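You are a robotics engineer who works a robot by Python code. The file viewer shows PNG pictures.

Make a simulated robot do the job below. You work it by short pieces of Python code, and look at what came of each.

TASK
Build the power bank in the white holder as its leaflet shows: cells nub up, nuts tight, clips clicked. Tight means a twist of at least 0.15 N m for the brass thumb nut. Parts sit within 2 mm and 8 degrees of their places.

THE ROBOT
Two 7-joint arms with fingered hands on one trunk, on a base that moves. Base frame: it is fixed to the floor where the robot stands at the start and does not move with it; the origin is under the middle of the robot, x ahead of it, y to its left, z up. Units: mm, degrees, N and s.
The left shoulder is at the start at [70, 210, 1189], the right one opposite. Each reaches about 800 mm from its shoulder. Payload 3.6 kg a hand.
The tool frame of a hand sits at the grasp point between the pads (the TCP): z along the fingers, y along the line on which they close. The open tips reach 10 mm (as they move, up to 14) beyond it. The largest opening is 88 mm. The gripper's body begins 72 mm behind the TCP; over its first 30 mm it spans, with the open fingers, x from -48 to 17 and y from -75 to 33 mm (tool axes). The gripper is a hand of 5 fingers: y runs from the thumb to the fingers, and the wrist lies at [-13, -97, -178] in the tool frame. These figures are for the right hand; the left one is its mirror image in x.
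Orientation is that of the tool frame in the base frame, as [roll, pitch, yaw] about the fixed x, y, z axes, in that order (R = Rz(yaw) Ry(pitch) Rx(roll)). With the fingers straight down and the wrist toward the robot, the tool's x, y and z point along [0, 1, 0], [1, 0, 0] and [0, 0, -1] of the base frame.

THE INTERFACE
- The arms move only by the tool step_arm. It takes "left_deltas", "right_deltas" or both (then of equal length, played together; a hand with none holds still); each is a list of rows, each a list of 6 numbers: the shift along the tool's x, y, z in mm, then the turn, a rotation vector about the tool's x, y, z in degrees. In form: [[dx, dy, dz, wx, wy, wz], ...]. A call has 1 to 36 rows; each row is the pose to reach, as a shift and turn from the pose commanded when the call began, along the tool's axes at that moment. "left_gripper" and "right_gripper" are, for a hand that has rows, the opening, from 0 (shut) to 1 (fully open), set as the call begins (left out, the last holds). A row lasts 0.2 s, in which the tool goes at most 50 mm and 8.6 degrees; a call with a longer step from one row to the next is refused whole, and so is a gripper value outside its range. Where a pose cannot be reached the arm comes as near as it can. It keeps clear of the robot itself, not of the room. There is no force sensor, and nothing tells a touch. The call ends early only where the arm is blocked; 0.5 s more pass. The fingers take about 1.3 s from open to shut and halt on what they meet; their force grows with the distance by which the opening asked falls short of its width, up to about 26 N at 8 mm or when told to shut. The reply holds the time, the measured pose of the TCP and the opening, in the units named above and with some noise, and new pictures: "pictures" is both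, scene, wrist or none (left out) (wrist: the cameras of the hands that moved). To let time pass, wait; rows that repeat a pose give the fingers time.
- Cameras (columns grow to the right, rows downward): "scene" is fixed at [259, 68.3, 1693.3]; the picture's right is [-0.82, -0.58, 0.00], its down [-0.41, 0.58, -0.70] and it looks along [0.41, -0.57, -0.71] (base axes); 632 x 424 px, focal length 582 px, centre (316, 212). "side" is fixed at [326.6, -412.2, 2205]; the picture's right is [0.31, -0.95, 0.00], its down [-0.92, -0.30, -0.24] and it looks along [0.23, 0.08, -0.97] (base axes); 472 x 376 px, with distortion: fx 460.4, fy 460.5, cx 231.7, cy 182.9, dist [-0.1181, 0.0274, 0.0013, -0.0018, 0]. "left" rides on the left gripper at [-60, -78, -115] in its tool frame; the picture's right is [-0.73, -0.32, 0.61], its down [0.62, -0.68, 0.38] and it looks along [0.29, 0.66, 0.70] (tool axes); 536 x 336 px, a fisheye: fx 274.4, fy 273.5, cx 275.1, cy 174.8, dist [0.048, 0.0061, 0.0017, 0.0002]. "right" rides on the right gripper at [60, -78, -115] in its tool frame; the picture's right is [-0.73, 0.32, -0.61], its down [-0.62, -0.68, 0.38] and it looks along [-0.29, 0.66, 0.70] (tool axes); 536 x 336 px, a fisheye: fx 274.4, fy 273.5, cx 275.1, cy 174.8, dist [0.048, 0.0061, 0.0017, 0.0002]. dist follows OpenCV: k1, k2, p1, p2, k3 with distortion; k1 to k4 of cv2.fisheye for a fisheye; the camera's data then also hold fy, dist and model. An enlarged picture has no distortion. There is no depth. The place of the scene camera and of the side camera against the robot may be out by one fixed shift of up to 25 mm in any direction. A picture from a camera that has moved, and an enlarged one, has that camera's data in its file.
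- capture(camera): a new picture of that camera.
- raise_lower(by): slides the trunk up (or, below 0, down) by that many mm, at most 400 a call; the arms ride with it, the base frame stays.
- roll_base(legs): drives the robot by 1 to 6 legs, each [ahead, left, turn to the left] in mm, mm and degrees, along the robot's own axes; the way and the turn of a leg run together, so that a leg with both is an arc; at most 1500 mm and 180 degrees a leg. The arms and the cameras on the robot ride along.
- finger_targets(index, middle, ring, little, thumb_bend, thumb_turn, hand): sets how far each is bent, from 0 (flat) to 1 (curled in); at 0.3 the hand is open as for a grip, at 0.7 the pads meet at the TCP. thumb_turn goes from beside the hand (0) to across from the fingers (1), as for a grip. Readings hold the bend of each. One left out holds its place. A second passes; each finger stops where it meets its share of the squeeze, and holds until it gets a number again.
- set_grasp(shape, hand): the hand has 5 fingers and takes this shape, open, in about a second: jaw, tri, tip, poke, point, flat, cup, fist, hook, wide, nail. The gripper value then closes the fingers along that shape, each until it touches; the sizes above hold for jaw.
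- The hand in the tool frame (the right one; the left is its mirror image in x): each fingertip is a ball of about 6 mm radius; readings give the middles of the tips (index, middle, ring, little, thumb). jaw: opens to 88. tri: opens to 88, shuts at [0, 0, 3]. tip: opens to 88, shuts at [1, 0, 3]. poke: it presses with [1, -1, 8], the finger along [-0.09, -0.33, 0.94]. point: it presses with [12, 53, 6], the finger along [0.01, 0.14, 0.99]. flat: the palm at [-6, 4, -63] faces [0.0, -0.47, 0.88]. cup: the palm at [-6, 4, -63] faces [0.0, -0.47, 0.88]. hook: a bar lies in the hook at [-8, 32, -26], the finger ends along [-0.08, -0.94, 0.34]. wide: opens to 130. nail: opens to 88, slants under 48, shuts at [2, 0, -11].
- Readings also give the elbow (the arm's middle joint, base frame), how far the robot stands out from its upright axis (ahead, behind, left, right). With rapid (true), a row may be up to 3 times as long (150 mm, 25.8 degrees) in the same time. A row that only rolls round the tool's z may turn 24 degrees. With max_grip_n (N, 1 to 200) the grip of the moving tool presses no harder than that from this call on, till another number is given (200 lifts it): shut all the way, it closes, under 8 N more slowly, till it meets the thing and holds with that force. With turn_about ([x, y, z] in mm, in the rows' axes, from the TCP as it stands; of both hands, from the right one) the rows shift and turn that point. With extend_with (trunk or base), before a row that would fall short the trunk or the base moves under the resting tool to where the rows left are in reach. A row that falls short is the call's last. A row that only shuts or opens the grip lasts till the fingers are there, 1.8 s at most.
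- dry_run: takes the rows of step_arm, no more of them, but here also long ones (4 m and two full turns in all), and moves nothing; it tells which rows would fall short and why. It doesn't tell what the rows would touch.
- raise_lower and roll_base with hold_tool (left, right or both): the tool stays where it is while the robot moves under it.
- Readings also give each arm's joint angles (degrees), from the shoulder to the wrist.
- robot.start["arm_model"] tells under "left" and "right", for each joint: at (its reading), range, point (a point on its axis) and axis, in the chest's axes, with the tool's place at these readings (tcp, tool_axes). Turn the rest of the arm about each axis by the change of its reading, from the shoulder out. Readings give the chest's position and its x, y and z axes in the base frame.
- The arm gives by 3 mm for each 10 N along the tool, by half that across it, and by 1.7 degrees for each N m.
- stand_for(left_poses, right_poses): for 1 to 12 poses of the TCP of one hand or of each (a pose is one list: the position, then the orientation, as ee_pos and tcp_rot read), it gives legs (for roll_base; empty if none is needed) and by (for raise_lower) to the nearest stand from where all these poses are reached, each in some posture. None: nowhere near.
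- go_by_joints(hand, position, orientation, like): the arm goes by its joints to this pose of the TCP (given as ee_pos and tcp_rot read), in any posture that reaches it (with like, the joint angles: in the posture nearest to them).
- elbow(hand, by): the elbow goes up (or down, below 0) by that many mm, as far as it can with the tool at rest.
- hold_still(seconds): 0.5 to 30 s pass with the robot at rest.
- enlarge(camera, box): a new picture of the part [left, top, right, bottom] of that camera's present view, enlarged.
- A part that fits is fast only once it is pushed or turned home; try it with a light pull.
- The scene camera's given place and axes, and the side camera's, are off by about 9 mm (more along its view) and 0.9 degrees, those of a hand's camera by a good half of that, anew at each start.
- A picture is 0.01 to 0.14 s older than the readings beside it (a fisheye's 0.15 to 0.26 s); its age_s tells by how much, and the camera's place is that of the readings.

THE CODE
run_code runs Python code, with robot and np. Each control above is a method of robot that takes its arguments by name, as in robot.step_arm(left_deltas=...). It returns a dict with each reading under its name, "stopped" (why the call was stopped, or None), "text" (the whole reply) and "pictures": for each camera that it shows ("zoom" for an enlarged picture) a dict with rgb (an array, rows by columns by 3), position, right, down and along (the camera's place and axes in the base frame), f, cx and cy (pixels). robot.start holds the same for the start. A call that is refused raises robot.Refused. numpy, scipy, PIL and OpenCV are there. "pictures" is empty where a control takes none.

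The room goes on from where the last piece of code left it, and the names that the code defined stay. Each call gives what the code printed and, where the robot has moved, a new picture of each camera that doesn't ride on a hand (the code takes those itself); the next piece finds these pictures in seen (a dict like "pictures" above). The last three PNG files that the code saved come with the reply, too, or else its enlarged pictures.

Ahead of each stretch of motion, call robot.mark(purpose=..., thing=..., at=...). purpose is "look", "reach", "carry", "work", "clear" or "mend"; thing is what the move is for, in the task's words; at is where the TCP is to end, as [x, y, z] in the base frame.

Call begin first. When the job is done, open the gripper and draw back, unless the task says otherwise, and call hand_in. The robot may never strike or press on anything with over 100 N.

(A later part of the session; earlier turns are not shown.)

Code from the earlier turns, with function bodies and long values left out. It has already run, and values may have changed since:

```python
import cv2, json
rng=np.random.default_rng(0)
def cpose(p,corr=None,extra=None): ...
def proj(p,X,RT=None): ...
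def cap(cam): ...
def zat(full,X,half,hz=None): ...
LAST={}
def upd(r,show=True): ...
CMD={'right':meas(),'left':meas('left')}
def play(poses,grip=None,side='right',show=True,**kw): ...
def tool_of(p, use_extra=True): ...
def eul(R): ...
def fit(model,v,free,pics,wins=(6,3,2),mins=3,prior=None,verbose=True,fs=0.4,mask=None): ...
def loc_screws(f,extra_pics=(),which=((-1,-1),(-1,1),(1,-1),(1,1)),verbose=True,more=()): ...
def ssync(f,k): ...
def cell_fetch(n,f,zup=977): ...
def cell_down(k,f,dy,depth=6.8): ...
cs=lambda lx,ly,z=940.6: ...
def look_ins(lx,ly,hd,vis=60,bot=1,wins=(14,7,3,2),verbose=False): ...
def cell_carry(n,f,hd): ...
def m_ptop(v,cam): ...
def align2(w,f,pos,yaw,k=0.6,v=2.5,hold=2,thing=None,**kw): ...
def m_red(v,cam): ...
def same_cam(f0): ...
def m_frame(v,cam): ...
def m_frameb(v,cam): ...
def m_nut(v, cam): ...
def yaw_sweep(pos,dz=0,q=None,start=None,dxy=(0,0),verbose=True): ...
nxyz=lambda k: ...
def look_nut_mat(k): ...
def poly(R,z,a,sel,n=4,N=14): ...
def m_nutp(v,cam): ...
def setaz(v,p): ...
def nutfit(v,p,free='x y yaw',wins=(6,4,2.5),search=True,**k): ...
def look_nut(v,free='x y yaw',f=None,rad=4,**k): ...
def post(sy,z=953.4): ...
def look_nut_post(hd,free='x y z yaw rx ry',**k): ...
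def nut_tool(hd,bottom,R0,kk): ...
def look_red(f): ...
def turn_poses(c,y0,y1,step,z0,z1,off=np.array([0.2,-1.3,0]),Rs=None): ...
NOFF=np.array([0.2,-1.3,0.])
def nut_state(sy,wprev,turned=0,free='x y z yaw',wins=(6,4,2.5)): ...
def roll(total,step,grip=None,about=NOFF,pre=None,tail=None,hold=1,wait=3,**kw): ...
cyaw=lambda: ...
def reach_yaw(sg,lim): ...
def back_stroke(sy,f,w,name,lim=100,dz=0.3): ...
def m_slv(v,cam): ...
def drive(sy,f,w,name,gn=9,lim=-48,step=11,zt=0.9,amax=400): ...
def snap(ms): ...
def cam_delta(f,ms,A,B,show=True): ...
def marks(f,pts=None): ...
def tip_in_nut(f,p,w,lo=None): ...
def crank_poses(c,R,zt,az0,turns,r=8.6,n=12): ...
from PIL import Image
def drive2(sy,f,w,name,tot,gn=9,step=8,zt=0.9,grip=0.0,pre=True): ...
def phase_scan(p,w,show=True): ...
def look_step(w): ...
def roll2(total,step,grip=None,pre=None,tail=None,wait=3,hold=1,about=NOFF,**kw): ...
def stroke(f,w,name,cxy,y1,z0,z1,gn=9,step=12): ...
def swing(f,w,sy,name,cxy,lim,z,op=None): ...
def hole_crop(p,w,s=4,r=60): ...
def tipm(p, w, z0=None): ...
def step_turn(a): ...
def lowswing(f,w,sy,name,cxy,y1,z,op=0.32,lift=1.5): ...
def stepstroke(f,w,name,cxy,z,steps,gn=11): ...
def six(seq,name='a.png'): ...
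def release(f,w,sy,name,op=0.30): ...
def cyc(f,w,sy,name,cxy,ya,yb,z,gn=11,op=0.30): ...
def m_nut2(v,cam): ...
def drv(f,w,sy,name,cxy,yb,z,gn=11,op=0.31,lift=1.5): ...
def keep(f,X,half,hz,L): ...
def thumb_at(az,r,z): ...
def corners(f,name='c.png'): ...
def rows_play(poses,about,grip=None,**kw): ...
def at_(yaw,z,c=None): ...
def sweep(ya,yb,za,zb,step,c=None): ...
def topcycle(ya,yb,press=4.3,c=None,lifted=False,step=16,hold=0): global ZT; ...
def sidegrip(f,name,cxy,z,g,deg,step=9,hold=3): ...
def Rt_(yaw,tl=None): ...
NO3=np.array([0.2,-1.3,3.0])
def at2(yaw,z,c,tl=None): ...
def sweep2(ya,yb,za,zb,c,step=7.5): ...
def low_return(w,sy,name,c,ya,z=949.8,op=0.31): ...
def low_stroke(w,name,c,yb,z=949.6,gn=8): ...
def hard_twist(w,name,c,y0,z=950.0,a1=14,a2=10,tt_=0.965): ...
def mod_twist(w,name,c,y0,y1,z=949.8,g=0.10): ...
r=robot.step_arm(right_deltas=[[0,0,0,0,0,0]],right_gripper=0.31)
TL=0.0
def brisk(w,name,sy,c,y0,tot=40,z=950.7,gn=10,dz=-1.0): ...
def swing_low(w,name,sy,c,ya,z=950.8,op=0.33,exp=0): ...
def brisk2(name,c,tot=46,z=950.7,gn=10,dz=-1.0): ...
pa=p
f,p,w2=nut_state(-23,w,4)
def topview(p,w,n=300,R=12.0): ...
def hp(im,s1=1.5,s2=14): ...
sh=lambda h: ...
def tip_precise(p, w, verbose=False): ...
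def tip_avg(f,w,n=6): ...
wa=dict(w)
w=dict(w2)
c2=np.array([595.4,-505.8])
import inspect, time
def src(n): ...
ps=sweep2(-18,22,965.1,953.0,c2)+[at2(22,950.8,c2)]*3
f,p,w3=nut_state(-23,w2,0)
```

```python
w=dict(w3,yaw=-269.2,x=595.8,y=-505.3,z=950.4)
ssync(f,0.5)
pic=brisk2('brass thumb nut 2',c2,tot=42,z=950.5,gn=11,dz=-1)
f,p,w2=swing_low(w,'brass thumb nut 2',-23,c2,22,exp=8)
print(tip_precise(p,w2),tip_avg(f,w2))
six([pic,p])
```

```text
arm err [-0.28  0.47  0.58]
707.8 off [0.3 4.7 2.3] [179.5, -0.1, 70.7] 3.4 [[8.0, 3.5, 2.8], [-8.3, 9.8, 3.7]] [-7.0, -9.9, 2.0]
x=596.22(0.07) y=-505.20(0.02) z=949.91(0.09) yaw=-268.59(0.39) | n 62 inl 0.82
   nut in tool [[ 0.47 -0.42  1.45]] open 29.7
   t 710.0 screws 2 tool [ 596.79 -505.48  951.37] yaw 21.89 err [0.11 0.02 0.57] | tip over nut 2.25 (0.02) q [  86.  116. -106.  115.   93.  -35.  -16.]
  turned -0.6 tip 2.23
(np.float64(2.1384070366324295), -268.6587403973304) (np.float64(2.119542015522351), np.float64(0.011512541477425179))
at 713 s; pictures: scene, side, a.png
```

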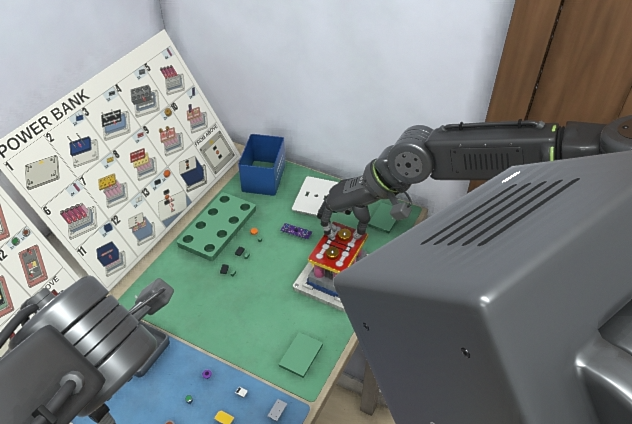

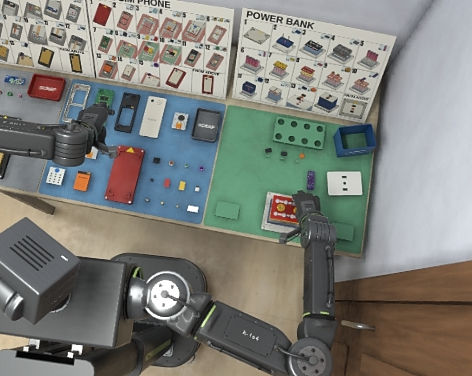

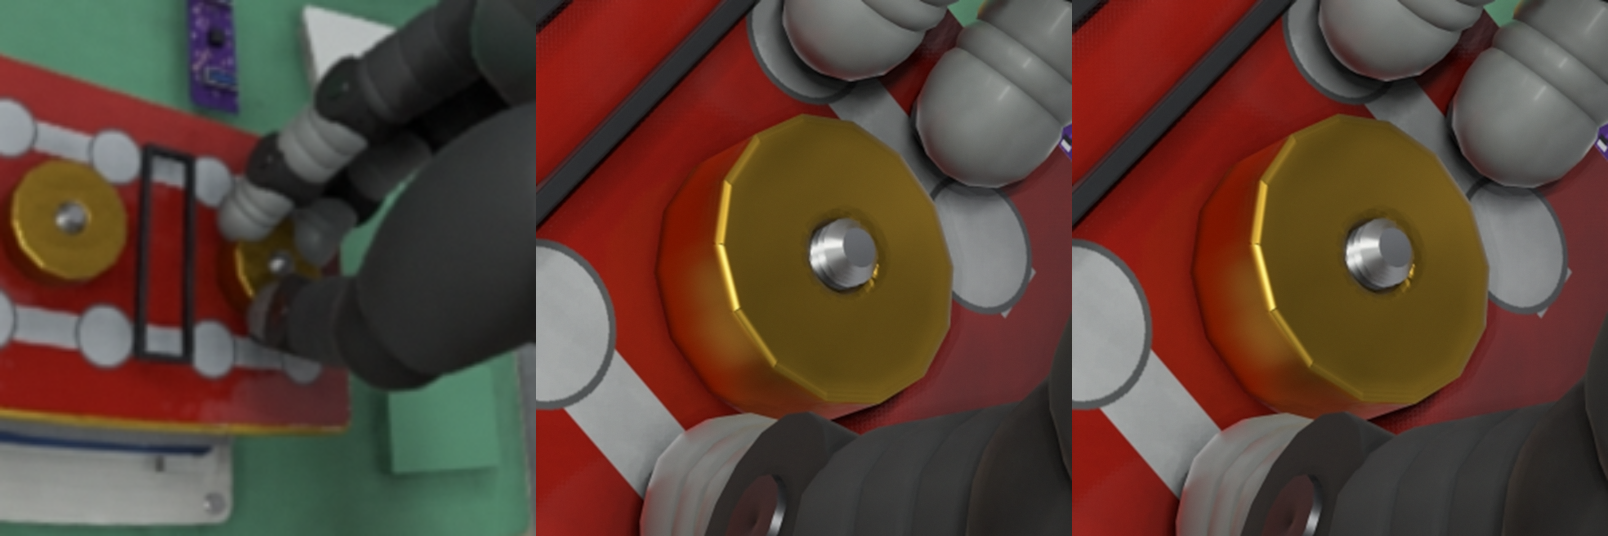

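```python
import linecache
print(LAST['text'])
ks=[k for k in linecache.cache if not k.endswith('.py') or 'site-packages' not in k and 'lib/python' not in k]
print(len(ks),ks[:5],ks[-5:])
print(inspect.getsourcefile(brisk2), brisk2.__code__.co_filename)
```

```text
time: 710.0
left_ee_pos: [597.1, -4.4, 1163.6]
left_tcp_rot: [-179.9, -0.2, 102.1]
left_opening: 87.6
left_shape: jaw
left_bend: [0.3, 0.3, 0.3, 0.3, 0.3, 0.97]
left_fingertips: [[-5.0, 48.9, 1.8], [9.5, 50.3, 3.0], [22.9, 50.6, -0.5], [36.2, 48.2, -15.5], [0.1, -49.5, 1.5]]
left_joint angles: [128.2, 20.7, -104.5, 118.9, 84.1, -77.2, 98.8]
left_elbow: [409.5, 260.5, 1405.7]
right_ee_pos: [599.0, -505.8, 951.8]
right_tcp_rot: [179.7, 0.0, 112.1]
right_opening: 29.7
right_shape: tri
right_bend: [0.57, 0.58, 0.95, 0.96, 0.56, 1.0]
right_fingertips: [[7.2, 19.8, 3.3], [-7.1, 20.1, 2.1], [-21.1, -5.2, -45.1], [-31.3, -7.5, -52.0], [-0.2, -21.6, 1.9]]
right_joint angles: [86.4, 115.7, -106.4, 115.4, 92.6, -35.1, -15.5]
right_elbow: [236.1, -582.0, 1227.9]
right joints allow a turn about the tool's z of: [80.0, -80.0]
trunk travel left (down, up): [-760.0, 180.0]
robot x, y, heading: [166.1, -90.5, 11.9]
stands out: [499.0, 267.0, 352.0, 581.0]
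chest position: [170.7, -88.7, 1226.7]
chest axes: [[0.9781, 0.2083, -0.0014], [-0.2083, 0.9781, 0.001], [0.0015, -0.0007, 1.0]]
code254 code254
at 713 s; pictures: none, as the robot has not moved
```

```python
import re
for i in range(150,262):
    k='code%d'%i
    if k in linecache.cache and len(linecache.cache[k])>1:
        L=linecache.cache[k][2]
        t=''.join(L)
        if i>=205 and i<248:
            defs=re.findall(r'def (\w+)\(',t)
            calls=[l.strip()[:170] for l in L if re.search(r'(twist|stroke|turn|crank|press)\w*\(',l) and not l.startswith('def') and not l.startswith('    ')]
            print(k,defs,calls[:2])
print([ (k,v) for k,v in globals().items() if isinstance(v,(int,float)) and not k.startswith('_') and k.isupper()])
```

```text
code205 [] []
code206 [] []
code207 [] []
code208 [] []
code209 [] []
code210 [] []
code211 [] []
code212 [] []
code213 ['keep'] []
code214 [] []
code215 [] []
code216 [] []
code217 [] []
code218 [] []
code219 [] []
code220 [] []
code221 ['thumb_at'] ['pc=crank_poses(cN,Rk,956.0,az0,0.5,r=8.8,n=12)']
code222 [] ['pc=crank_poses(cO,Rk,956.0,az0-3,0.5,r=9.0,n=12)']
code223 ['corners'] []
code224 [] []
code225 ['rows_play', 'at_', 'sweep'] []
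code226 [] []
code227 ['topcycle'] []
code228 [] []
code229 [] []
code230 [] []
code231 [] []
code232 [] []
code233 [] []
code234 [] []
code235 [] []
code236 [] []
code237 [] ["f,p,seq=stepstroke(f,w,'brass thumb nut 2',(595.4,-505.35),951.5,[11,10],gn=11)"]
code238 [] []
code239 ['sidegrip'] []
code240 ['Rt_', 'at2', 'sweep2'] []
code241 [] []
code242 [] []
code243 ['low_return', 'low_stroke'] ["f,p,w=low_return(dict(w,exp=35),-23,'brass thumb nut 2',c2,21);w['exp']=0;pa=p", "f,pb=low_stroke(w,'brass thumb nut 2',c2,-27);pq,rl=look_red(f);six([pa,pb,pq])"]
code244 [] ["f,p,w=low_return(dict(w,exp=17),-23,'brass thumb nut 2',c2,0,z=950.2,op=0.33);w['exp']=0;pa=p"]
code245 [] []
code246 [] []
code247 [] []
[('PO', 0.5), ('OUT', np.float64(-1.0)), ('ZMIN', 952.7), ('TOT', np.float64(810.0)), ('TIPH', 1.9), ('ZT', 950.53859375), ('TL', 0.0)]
at 713 s; pictures: none, as the robot has not moved
```

```python
w=dict(w2)
R0,t0=CMD['right']
robot.mark(purpose='work',thing='brass thumb nut 2',at=list(map(float,t0+[0,0,5])))
play([(R0,t0+[0,0,3]),(R0,t0+[0,0,5])],max_grip_n=200,show=False)
upd(robot.finger_targets(index=0.52,thumb_turn=0.90,hand='right'),False)
print(LAST['right_bend'],LAST['right_fingertips'])
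T=[];B=[]
for i in range(8):
    r=robot.capture(camera='right');T.append(r['right_fingertips']);B.append(r['right_bend'])
print(np.mean(T,0).round(2),np.std(T,0).round(2),np.mean(B,0).round(3),r['time'])
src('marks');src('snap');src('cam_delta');print(NOFF,NO3)
```

```text
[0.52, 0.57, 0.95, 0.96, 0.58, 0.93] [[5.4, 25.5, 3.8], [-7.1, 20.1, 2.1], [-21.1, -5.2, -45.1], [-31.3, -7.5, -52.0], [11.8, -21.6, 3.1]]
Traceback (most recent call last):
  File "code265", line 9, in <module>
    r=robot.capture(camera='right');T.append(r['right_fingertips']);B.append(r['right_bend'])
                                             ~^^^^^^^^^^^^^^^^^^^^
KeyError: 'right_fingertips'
at 715 s; pictures: scene, side
```

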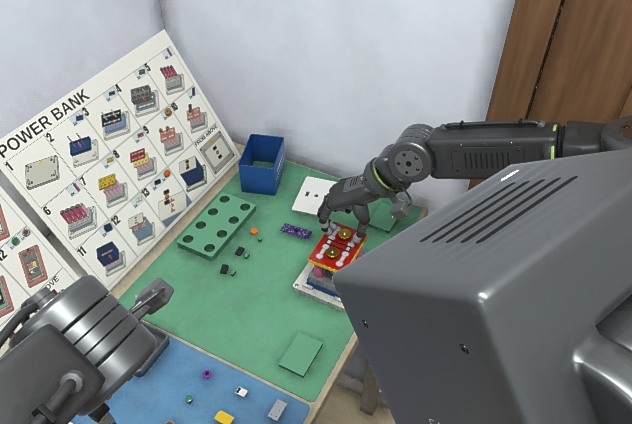

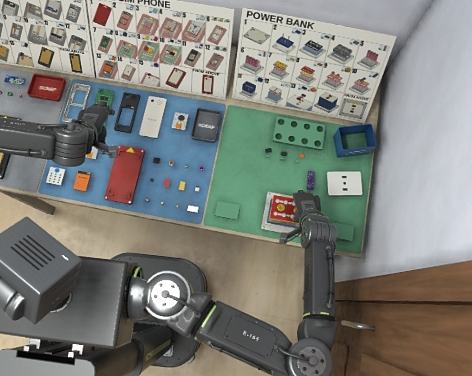

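```python
upd(robot.finger_targets(middle=0.57,thumb_bend=0.58,thumb_turn=0.915,hand='right'),False)
print(LAST['right_bend'],LAST['right_fingertips'])
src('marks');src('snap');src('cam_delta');print(NOFF,NO3)
f,p,w2=nut_state(-23,w,0);six([p])
```

```text
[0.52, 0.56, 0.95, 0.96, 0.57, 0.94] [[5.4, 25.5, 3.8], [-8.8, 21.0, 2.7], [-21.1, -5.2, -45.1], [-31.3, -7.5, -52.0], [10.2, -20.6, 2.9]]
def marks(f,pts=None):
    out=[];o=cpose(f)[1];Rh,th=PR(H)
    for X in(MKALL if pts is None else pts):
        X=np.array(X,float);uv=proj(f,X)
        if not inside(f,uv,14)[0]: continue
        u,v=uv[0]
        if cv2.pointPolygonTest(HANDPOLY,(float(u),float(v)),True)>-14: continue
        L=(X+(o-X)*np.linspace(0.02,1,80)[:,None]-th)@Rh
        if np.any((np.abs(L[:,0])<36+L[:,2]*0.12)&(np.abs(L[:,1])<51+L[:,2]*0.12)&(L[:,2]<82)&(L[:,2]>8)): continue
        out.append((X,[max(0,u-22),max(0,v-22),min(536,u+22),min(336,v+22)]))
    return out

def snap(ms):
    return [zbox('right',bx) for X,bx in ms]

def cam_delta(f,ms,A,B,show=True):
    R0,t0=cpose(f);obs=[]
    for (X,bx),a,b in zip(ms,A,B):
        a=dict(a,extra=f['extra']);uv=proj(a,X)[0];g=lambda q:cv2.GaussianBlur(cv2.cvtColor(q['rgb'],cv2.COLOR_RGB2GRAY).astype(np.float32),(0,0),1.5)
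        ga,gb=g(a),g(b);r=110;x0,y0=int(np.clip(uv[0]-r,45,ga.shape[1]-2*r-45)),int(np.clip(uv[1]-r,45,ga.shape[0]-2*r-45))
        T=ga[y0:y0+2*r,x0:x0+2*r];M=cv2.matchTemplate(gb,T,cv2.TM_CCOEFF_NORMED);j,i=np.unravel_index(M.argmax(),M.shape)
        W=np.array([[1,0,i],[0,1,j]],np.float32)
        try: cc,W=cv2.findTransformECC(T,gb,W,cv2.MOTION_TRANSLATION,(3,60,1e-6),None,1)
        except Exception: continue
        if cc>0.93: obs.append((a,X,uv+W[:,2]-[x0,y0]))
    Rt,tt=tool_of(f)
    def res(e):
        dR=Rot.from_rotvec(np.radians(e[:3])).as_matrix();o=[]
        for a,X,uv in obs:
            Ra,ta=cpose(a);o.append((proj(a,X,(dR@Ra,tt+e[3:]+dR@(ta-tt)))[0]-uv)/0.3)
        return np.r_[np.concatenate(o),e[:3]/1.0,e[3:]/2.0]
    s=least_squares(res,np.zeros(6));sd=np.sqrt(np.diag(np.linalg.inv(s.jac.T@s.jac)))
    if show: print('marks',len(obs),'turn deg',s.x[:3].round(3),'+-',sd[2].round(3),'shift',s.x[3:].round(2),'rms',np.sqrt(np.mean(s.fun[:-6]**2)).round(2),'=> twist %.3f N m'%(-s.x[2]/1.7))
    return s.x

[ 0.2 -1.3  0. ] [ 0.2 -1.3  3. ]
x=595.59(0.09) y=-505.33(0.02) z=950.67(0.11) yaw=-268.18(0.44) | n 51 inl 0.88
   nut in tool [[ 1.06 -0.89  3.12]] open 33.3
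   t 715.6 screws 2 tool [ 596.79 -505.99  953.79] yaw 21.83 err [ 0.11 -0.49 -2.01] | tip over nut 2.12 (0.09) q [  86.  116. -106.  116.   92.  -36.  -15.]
at 716 s; pictures: scene, side, a.png
```

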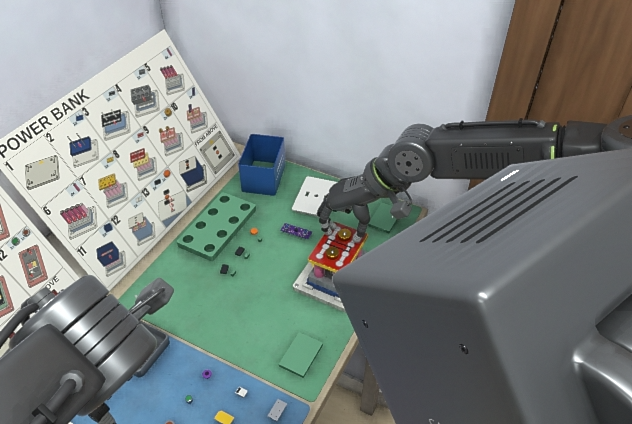

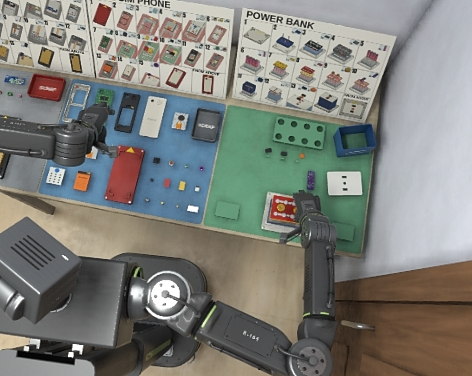

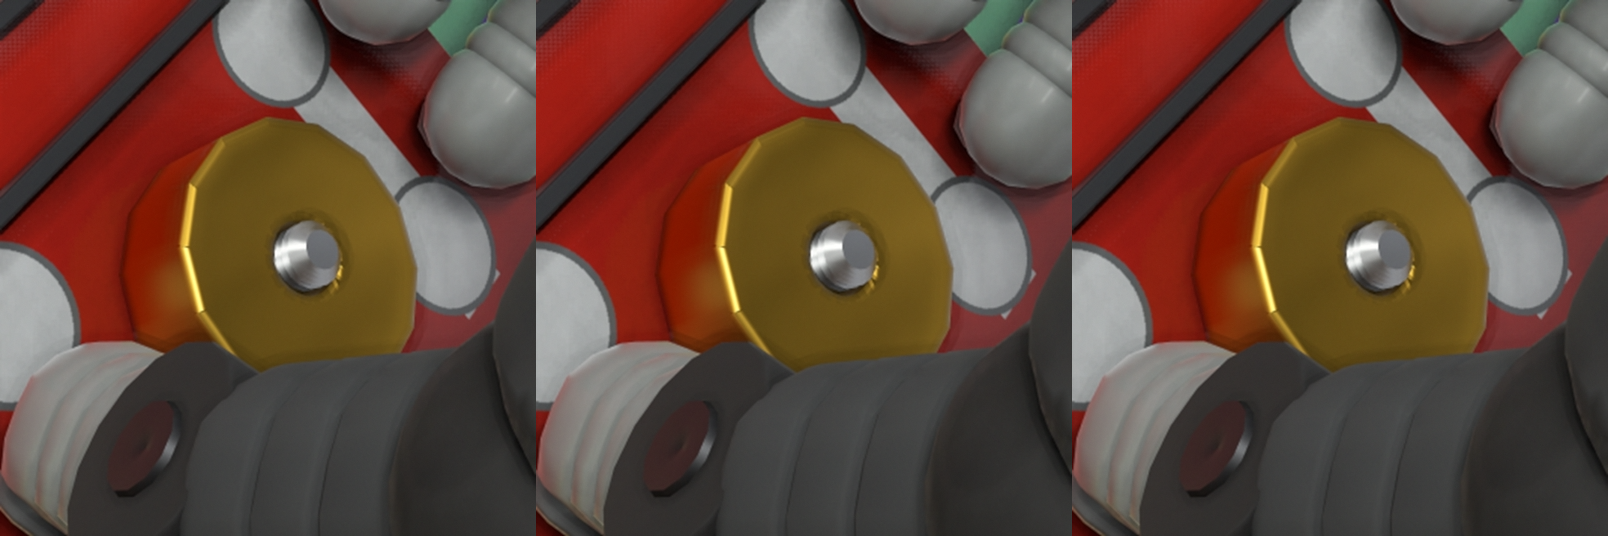

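```python
w=dict(w2);pa=p
R0,t0=CMD['right']
robot.mark(purpose='work',thing='brass thumb nut 2',at=list(map(float,t0+[0,0,-2.8])))
play([(R0,t0+[0,0,-1.8]),(R0,t0+[0,0,-2.8]),(R0,t0+[0,0,-2.8])],show=False)
f,p,w2=nut_state(-23,w,0);print(LAST['right_fingertips'])
ms=marks(f);A=snap(ms);print(len(ms));six([p])
```

```text
x=595.95(0.08) y=-505.37(0.02) z=950.22(0.10) yaw=-268.12(0.42) | n 52 inl 0.85
   nut in tool [[ 0.42 -0.46  1.63]] open 33.4
   t 716.7 screws 2 tool [ 596.53 -505.59  951.85] yaw 21.84 err [-0.15 -0.09 -1.15] | tip over nut 2.11 (0.07) q [  86.  116. -106.  116.   92.  -35.  -15.]
[[5.4, 25.5, 3.8], [-8.8, 21.0, 2.7], [-21.1, -5.2, -45.1], [-31.3, -7.5, -52.0], [10.2, -20.6, 2.9]]
9
at 719 s; pictures: scene, side, a.png
```

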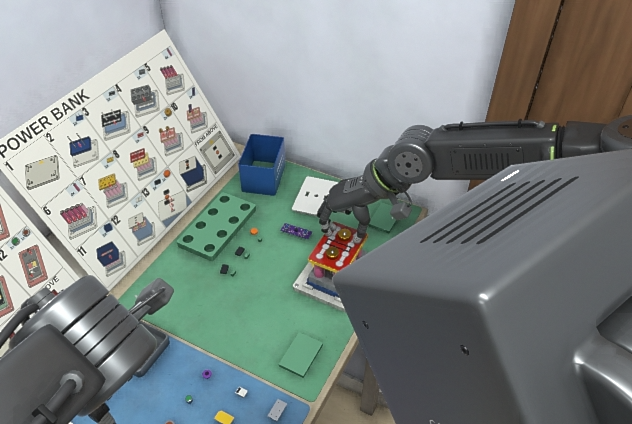

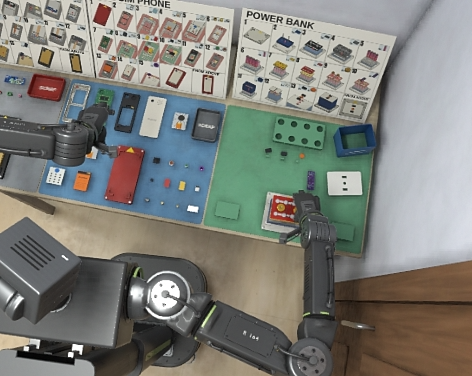

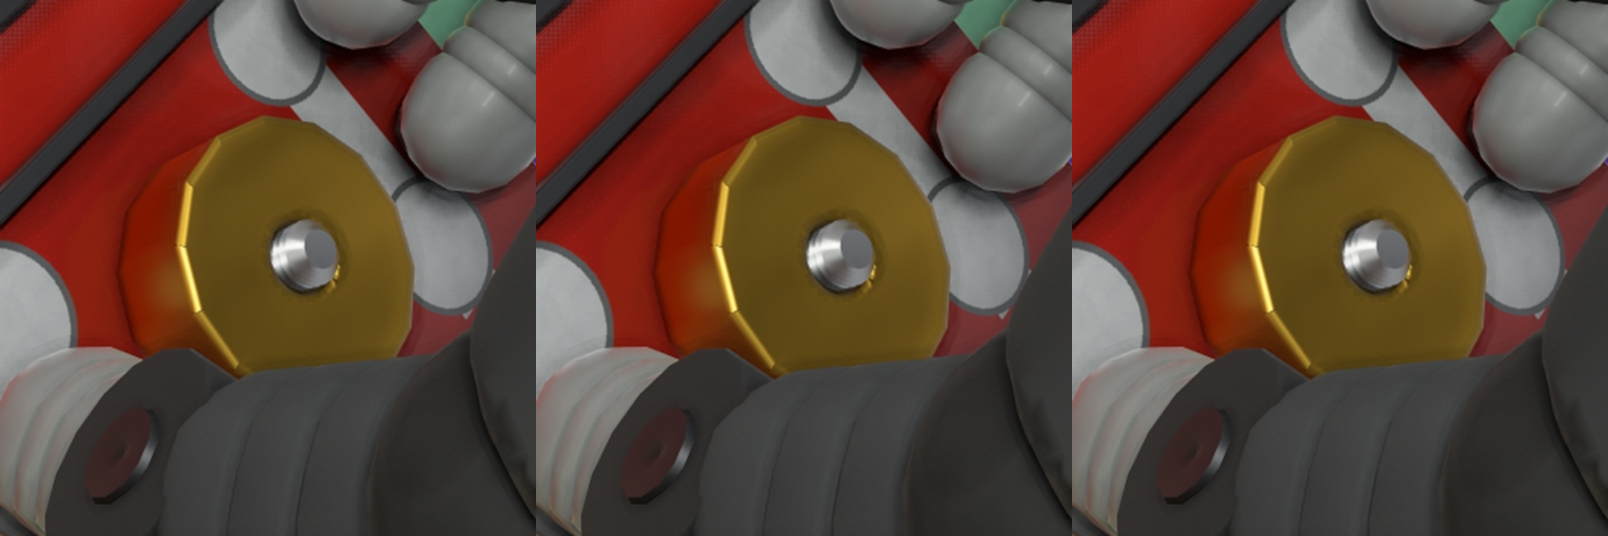

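```python
R0,t0=CMD['right']
robot.mark(purpose='work',thing='brass thumb nut 2',at=list(map(float,t0+[0,0,-0.9])))
play([(R0,t0+[0,0,-0.9])],show=False)
f,p,w2=nut_state(-23,w,0);print(LAST['right_fingertips']);w=dict(w2);pa=p
ms=marks(f);A=snap(ms)
upd(robot.finger_targets(middle=0.683,thumb_bend=0.665,hand='right'),False)
print(LAST['time'],LAST['right_bend'],LAST['right_fingertips'])
B=snap(ms);e=cam_delta(f,ms,A,B)
f2,p2,w2=nut_state(-23,w,0);pq,rl=look_red(f2);six([pa,p2,pq])
```

```text
x=596.01(0.08) y=-505.32(0.02) z=950.21(0.09) yaw=-268.10(0.42) | n 53 inl 0.87
   nut in tool [[0.53 0.1  1.36]] open 33.6
   t 720.1 screws 2 tool [ 596.11 -505.85  951.57] yaw 21.86 err [-0.57 -0.36 -0.53] | tip over nut 2.11 (0.07) q [  86.  116. -106.  116.   92.  -35.  -15.]
[[5.4, 25.5, 3.8], [-8.8, 21.0, 2.7], [-21.1, -5.2, -45.1], [-31.3, -7.5, -52.0], [10.2, -20.6, 2.9]]
724.3 [0.52, 0.68, 0.95, 0.96, 0.65, 0.95] [[5.4, 25.5, 3.8], [-8.7, 8.0, 3.5], [-21.1, -5.2, -45.1], [-31.3, -7.5, -52.0], [10.4, -14.4, 2.7]]
marks 9 turn deg [0.12 0.04 0.01] +- 0.005 shift [ 0.67 -1.11  0.16] rms 4.22 => twist -0.003 N m
x=595.53(0.14) y=-505.28(0.03) z=950.74(0.17) yaw=-267.78(0.61) | n 35 inl 0.69
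   nut in tool [[ 1.52 -0.61  1.28]] open 25.0
   t 724.3 screws 2 tool [ 596.65 -506.47  952.02] yaw 21.79 err [-0.03 -0.97 -0.08] | tip over nut 2.02 (0.14) q [  86.  116. -106.  116.   92.  -36.  -15.]
x=593.16(0.04) y=-482.49(0.02) z=941.70(0.06) yaw=7.48(0.04) | n 195 inl 0.78
at 727 s; pictures: scene, side, a.png
```

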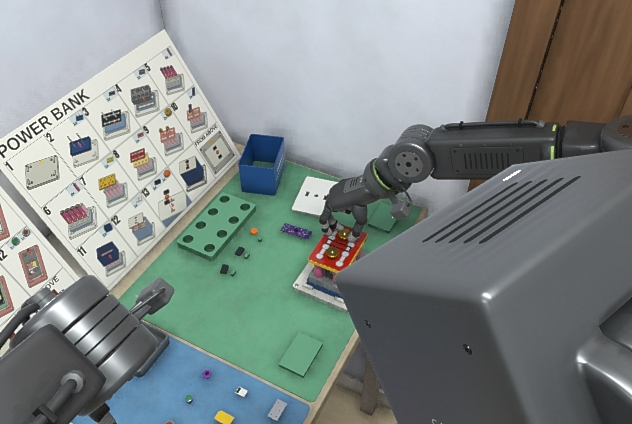

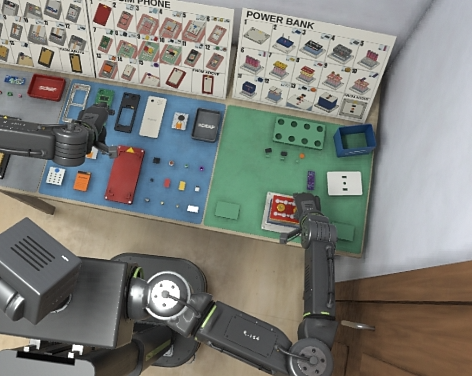

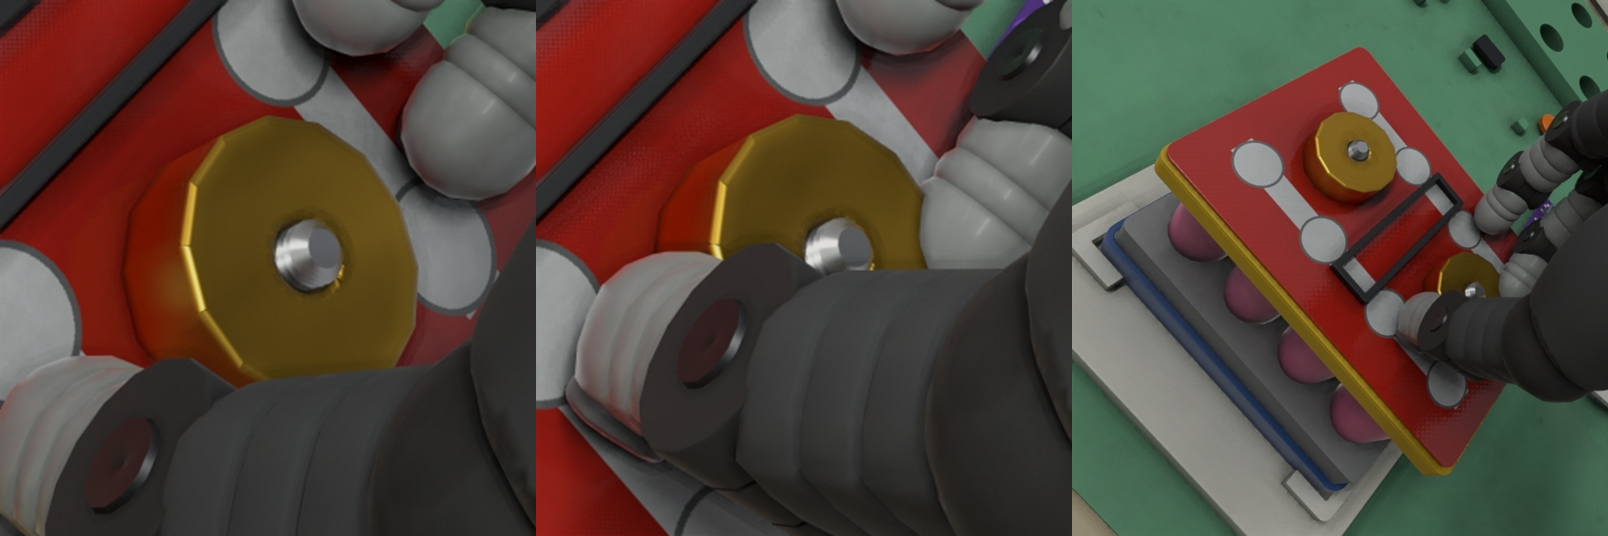

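```python
def tipsview(f,w,half=26):
    Rt,tt=tool_of(f);p=zat(f,np.array([w['x'],w['y'],w['z']-3]),half,5);p['extra']=f['extra']
    im=p['rgb'].copy();o=cpose(p)[1]
    for k,r in((0,5.5),(1,5.5),(4,6.6)):
        c=tt+Rt@np.array(LAST['right_fingertips'][k]);d=(c-o)/np.linalg.norm(c-o);a=np.cross(d,[0,0,1.]);a/=np.linalg.norm(a);b=np.cross(d,a)
        th=np.linspace(0,2*np.pi,60);uv=proj(p,c+r*(np.outer(np.cos(th),a)+np.outer(np.sin(th),b)))
        for u,v in uv: cv2.circle(im,(int(u),int(v)),1,(0,255,0),-1)
        print(k,'dist to nut axis %.2f'%np.hypot(*(c[:2]-[w['x'],w['y']])),'below top %.2f'%(w['z']-c[2]))
    return dict(rgb=im)
f2=cap('right');loc_screws(f2,verbose=False)
wn=dict(w,x=595.8,y=-505.33,z=950.4)
tv=tipsview(f2,wn)
C=snap(ms);e=cam_delta(f,ms,A,C);e=cam_delta(f,ms,B,C)
Image.fromarray(cv2.resize(tv['rgb'],None,fx=1.8,fy=1.8,interpolation=cv2.INTER_CUBIC)).save('a.png')
```

```text
0 dist to nut axis 26.20 below top 2.13
1 dist to nut axis 13.08 below top 1.84
4 dist to nut axis 16.69 below top 1.07
marks 9 turn deg [-0.04  0.01 -0.02] +- 0.005 shift [ 0.62 -0.56  0.47] rms 0.7 => twist 0.014 N m
marks 9 turn deg [-0.17 -0.03 -0.03] +- 0.005 shift [-0.05  0.57  0.32] rms 4.02 => twist 0.019 N m
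at 730 s; pictures: a.png
```

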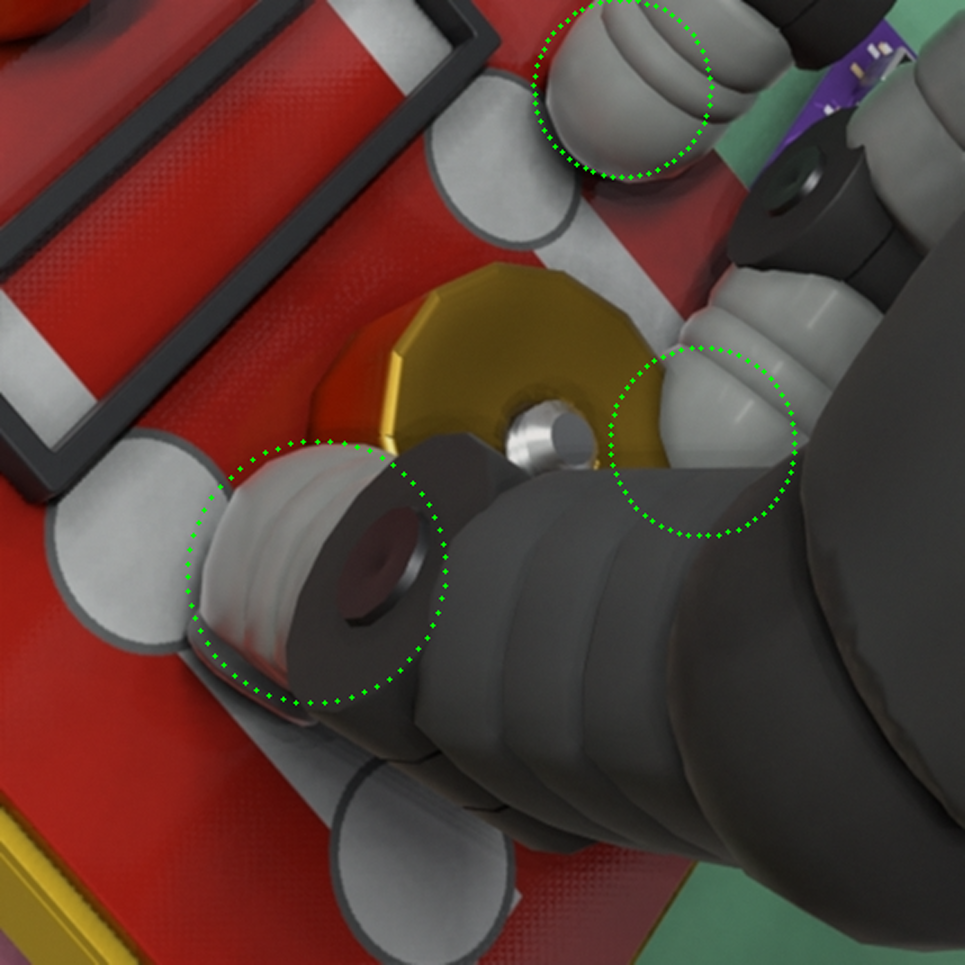

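```python
R0,t0=CMD['right']
robot.mark(purpose='work',thing='brass thumb nut 2',at=list(map(float,t0+[0,0,-1.3])))
play([(R0,t0+[0,0,-1.3])],show=False)
print(LAST['time'],LAST['right_bend'],LAST['right_fingertips'])
time.sleep(0.3);f=cap('right');loc_screws(f,verbose=False);ms=marks(f);A=snap(ms)
upd(robot.finger_targets(middle=0.725,thumb_bend=0.705,hand='right'),False)
print(LAST['time'],LAST['right_bend'],LAST['right_fingertips'])
time.sleep(0.25);B=snap(ms);e=cam_delta(f,ms,A,B)
f2,p2,w2=nut_state(-23,w,0);pq,rl=look_red(f2);tv=tipsview(f2,wn);six([tv,p2,pq])
```

```text
730.4 [0.52, 0.68, 0.95, 0.96, 0.65, 0.95] [[5.4, 25.5, 3.8], [-8.7, 8.0, 3.5], [-21.1, -5.2, -45.1], [-31.3, -7.5, -52.0], [8.7, -14.7, 3.1]]
734.0 [0.52, 0.71, 0.95, 0.96, 0.69, 0.95] [[5.4, 25.5, 3.8], [-10.1, 4.8, 1.7], [-21.1, -5.2, -45.1], [-31.3, -7.5, -52.0], [10.9, -9.8, 3.0]]
marks 9 turn deg [-0.18 -0.27 -0.09] +- 0.005 shift [ 1.09 -0.19  0.7 ] rms 3.02 => twist 0.050 N m
x=596.27(0.10) y=-505.42(0.03) z=949.90(0.12) yaw=-266.97(0.53) | n 31 inl 0.77
   nut in tool [[ 2.38 -0.94  2.56]] open 20.4
   t 734.0 screws 2 tool [ 598.01 -507.28  952.47] yaw 21.77 err [ 1.33 -1.78  1.67] | tip over nut 2.60 (0.00) q [  86.  116. -106.  115.   92.  -35.  -15.]
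x=593.14(0.04) y=-482.60(0.02) z=941.75(0.06) yaw=7.40(0.03) | n 198 inl 0.84
0 dist to nut axis 26.99 below top 1.66
1 dist to nut axis 14.14 below top -0.40
4 dist to nut axis 11.82 below top 0.98
at 736 s; pictures: scene, side, a.png
```

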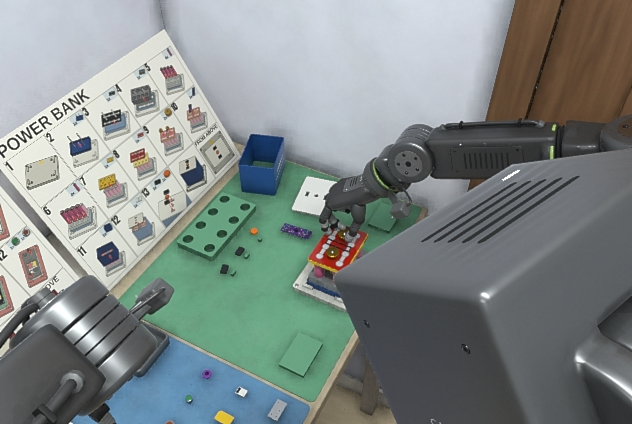

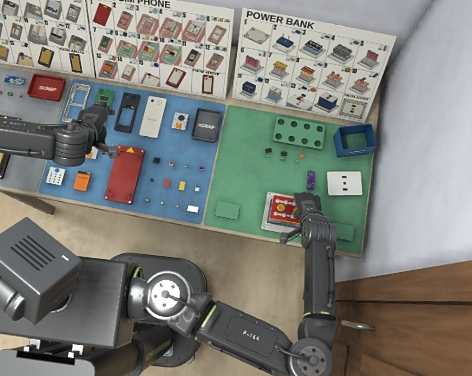

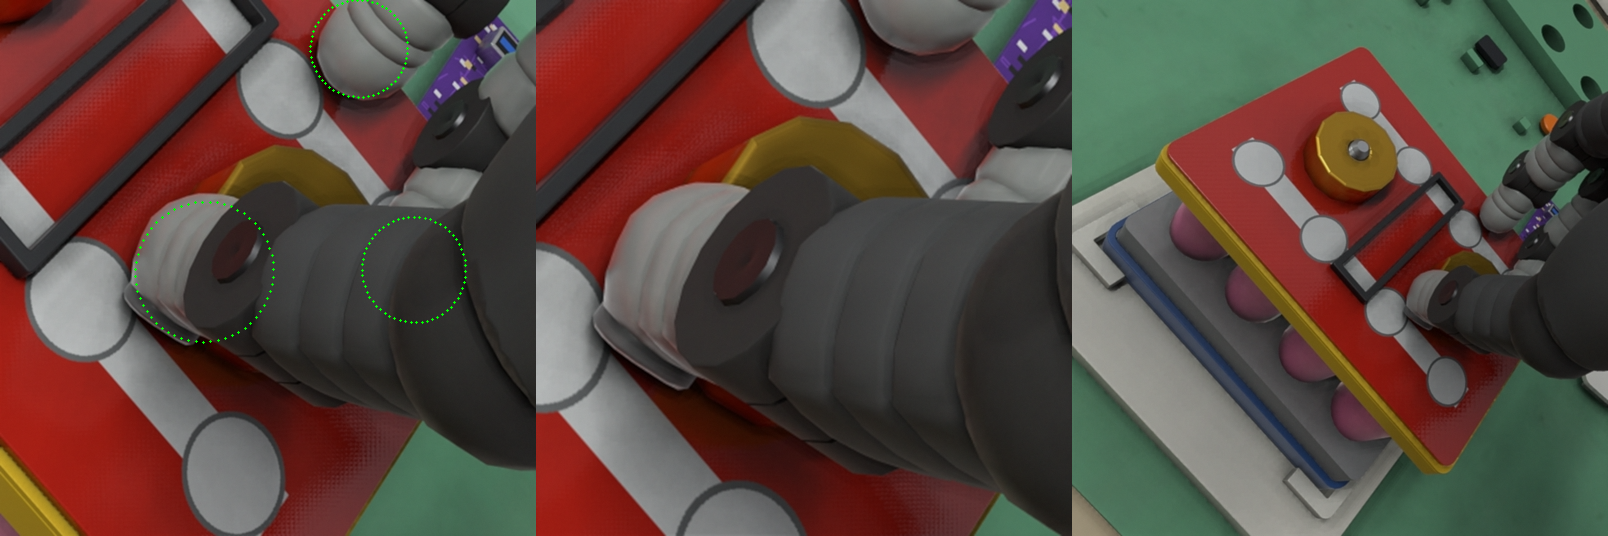

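```python
def other(camn,X,half=26):
    g=cap(camn);g['extra']=g.get('extra',{});p=zat(g,X,half,8);return g,p
X=np.array([595.8,-505.33,948])
out=[]
f2=cap('right');loc_screws(f2,verbose=False);Rt,tt=tool_of(f2);print(tt,tt-CMD['right'][1])
for camn in('scene','side'):
    g=cap(camn);p=zat(g,X,30,8);im=p['rgb'].copy();o=cpose(p)[1]
    for k,r in((0,5.5),(1,5.5),(4,6.3)):
        c=tt+Rt@np.array(LAST['right_fingertips'][k]);d=(c-o)/np.linalg.norm(c-o);a=np.cross(d,[0,0.1,1.]);a/=np.linalg.norm(a);b=np.cross(d,a)
        th=np.linspace(0,2*np.pi,24);uv=proj(p,c+r*(np.outer(np.cos(th),a)+np.outer(np.sin(th),b)))
        for u,v in uv: cv2.circle(im,(int(u),int(v)),1,(0,255,0),-1)
    th=np.linspace(0,2*np.pi,40)
    for u,v in proj(p,np.c_[595.8+11*np.cos(th),-505.33+11*np.sin(th),np.full(40,950.4)]): cv2.circle(im,(int(u),int(v)),1,(0,255,255),-1)
    out.append(cv2.resize(im,(800,800),interpolation=cv2.INTER_CUBIC))
Image.fromarray(np.hstack(out)).save('a.png')
```

```text
[ 598.02 -507.28  952.46] [ 1.34 -1.78  1.66]
at 736 s; pictures: a.png
```

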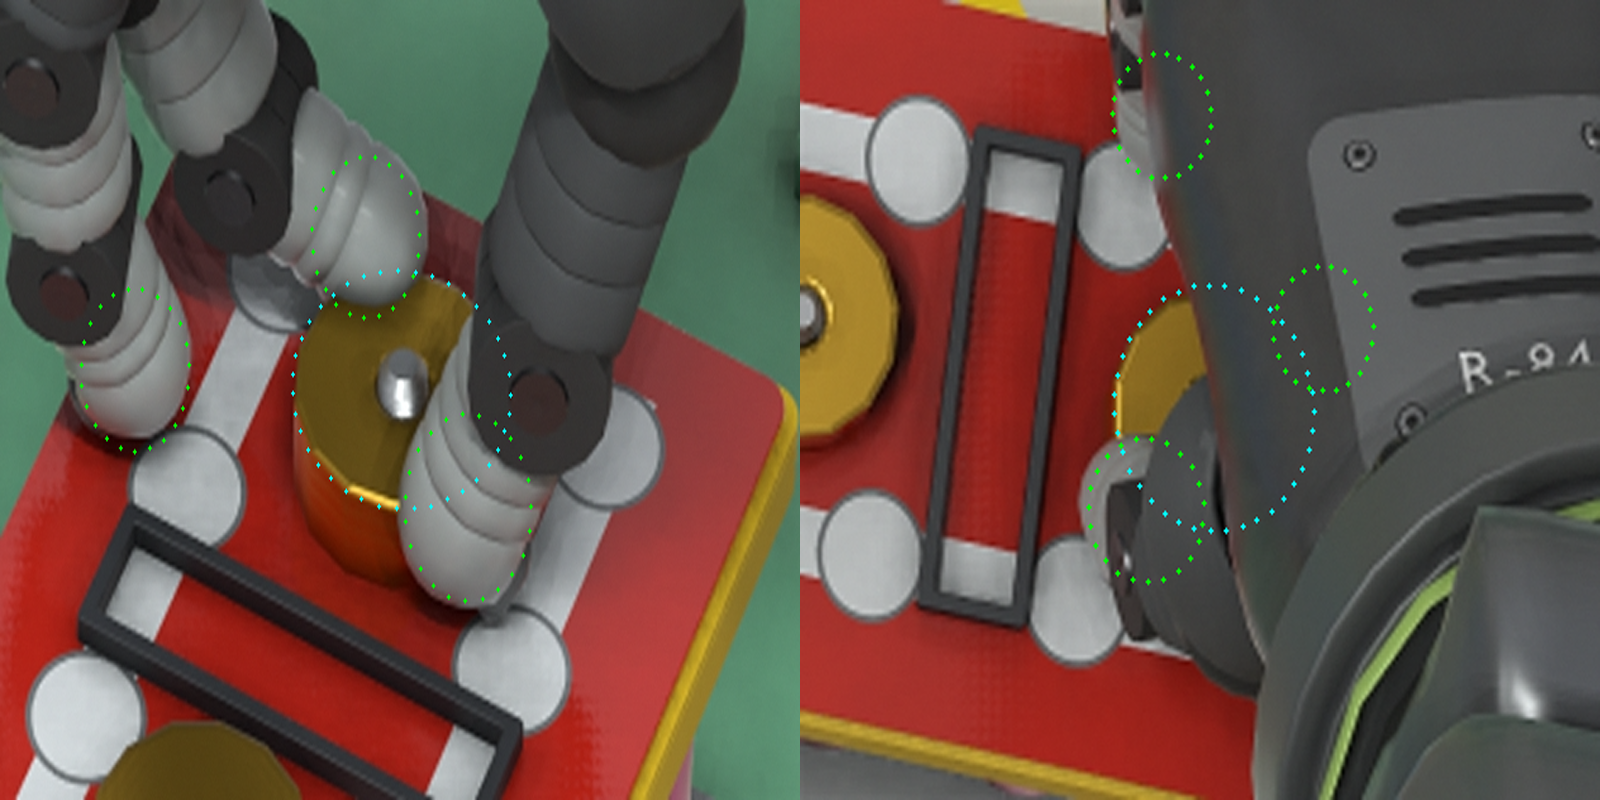

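```python
f=cap('right');loc_screws(f,verbose=False);ms=marks(f);A=snap(ms)
robot.mark(purpose='work',thing='brass thumb nut 2',at=list(map(float,CMD['right'][1])))
upd(robot.finger_targets(middle=0.57,thumb_bend=0.57,hand='right'),False)
print(LAST['time'],LAST['right_bend'],LAST['right_fingertips'])
time.sleep(0.25);B=snap(ms);e=cam_delta(f,ms,A,B)
f2,p2,w2=nut_state(-23,w,0);print('turned',w['yaw']-w2['yaw'],tip_avg(f2,w2));pq,rl=look_red(f2);six([pa,p2,pq])
```

```text
737.1 [0.52, 0.56, 0.95, 0.96, 0.55, 0.94] [[5.5, 25.6, 2.8], [-9.0, 22.2, 1.7], [-21.1, -5.2, -45.1], [-31.3, -7.5, -52.0], [10.7, -23.2, 2.5]]
marks 10 turn deg [0.24 0.14 0.08] +- 0.005 shift [-0.98  2.14 -1.39] rms 5.45 => twist -0.045 N m
x=596.42(0.12) y=-505.63(0.03) z=949.66(0.15) yaw=-273.76(0.51) | n 53 inl 0.57
   nut in tool [[-0.14 -0.77  1.41]] open 33.8
   t 737.1 screws 2 tool [ 597.08 -505.21  951.07] yaw 21.89 err [0.4  0.29 0.27] | tip over nut 2.06 (0.07) q [  86.  116. -106.  115.   93.  -35.  -15.]
turned 5.663312559823453 (np.float64(2.1544409537743454), np.float64(0.04917459549715553))
x=593.26(0.05) y=-482.69(0.02) z=941.62(0.07) yaw=7.45(0.04) | n 187 inl 0.79
at 743 s; pictures: scene, side, a.png
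```

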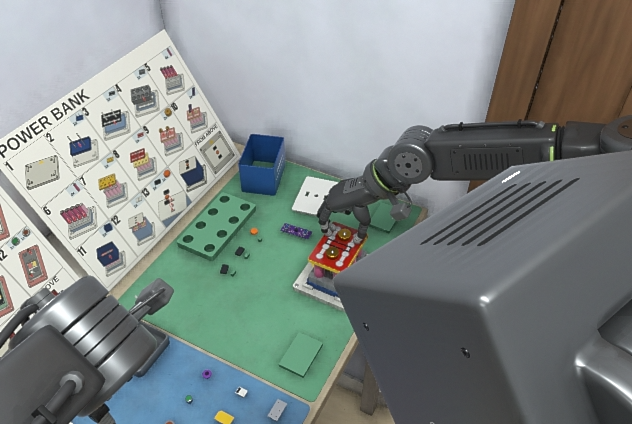

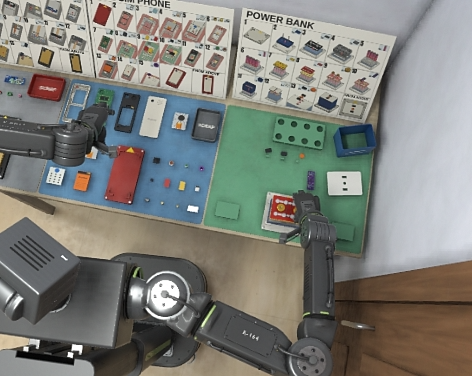

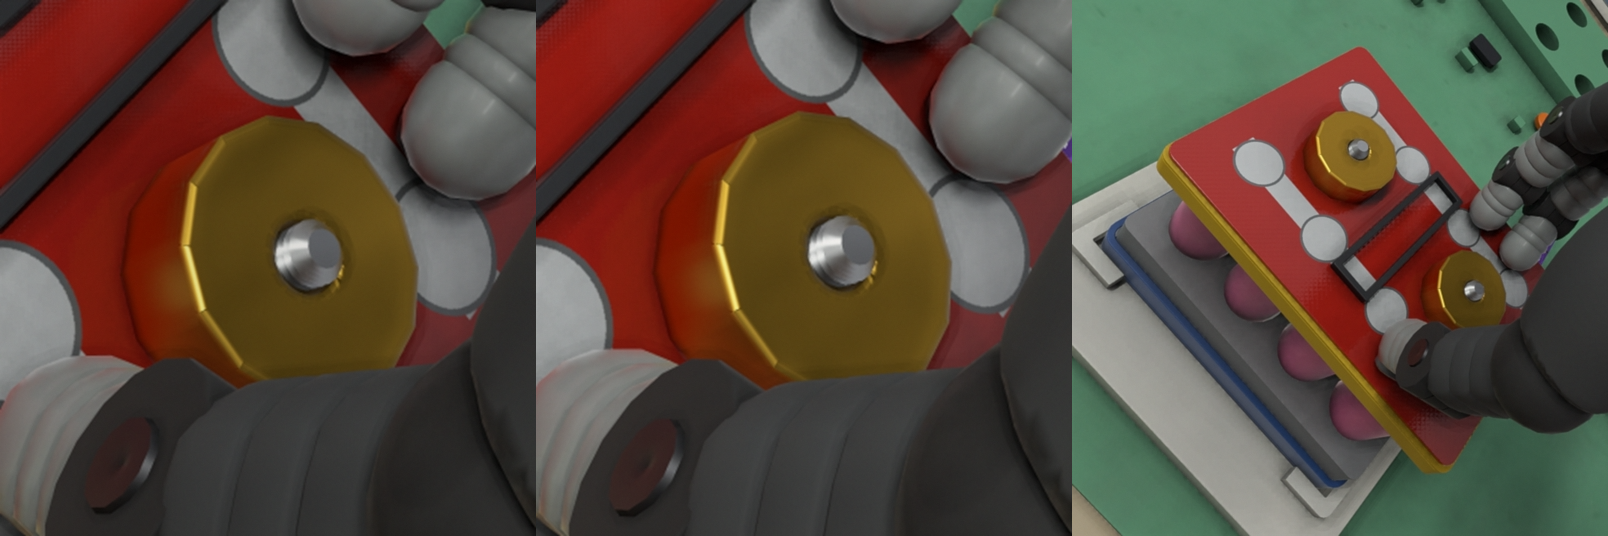

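```python
w=dict(w,yaw=-268.2,x=595.8,y=-505.33,z=950.4)
R0,t0=CMD['right'];t1=t0+[-0.2,-0.2,0.7]
robot.mark(purpose='work',thing='brass thumb nut 2',at=list(map(float,t1)))
play([(R0,t0+[0,0,1.5]),(R0,t1+[0,0,0.5]),(R0,t1)],grip=0.31,show=False);print(LAST['right_fingertips'],LAST['right_opening'])
def tipsrep(wn):
    time.sleep(0.25);f=cap('right');loc_screws(f,verbose=False);Rt,tt=tool_of(f)
    print(LAST['time'],'open',LAST['right_opening'],'bend',LAST['right_bend'],'err',(tt-CMD['right'][1]).round(2),'lag %.2f'%((eul(Rt)[2]-90+180)%360-180-cyaw()),[LAST['right_fingertips'][k] for k in(0,1,4)])
    return f,tipsview(f,wn)
play([(R0,t1)]*5,grip=0.0,max_grip_n=5,show=False);f,tv1=tipsrep(wn)
play([(R0,t1)]*2,grip=0.0,max_grip_n=10,show=False);f,tv2=tipsrep(wn)
pq,rl=look_red(f);six([tv1,tv2,pq])
```

```text
[[7.0, 18.7, 4.5], [-7.3, 18.9, 3.3], [-21.0, -6.7, -47.3], [-30.1, -7.3, -53.2], [0.1, -18.0, 2.7]] 22.8
745.5 open 12.8 bend [0.66, 0.65, 0.99, 1.0, 0.64, 1.0] err [-0.51 -0.02  0.1 ] lag -0.16 [[6.7, 10.6, 2.9], [-6.3, 11.4, 3.5], [0.2, -12.7, 2.0]]
0 dist to nut axis 12.34 below top 1.68
1 dist to nut axis 13.25 below top 2.29
4 dist to nut axis 12.68 below top 0.81
746.1 open 12.3 bend [0.67, 0.66, 1.0, 1.0, 0.64, 1.0] err [-0.63  0.2  -0.12] lag -0.14 [[8.0, 10.1, 3.0], [-7.1, 11.0, 3.1], [0.2, -11.9, 2.3]]
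0 dist to nut axis 12.77 below top 1.99
1 dist to nut axis 13.18 below top 2.10
4 dist to nut axis 11.91 below top 1.35
x=593.05(0.04) y=-482.67(0.02) z=941.78(0.06) yaw=7.42(0.04) | n 185 inl 0.84
at 746 s; pictures: scene, side, a.png
```

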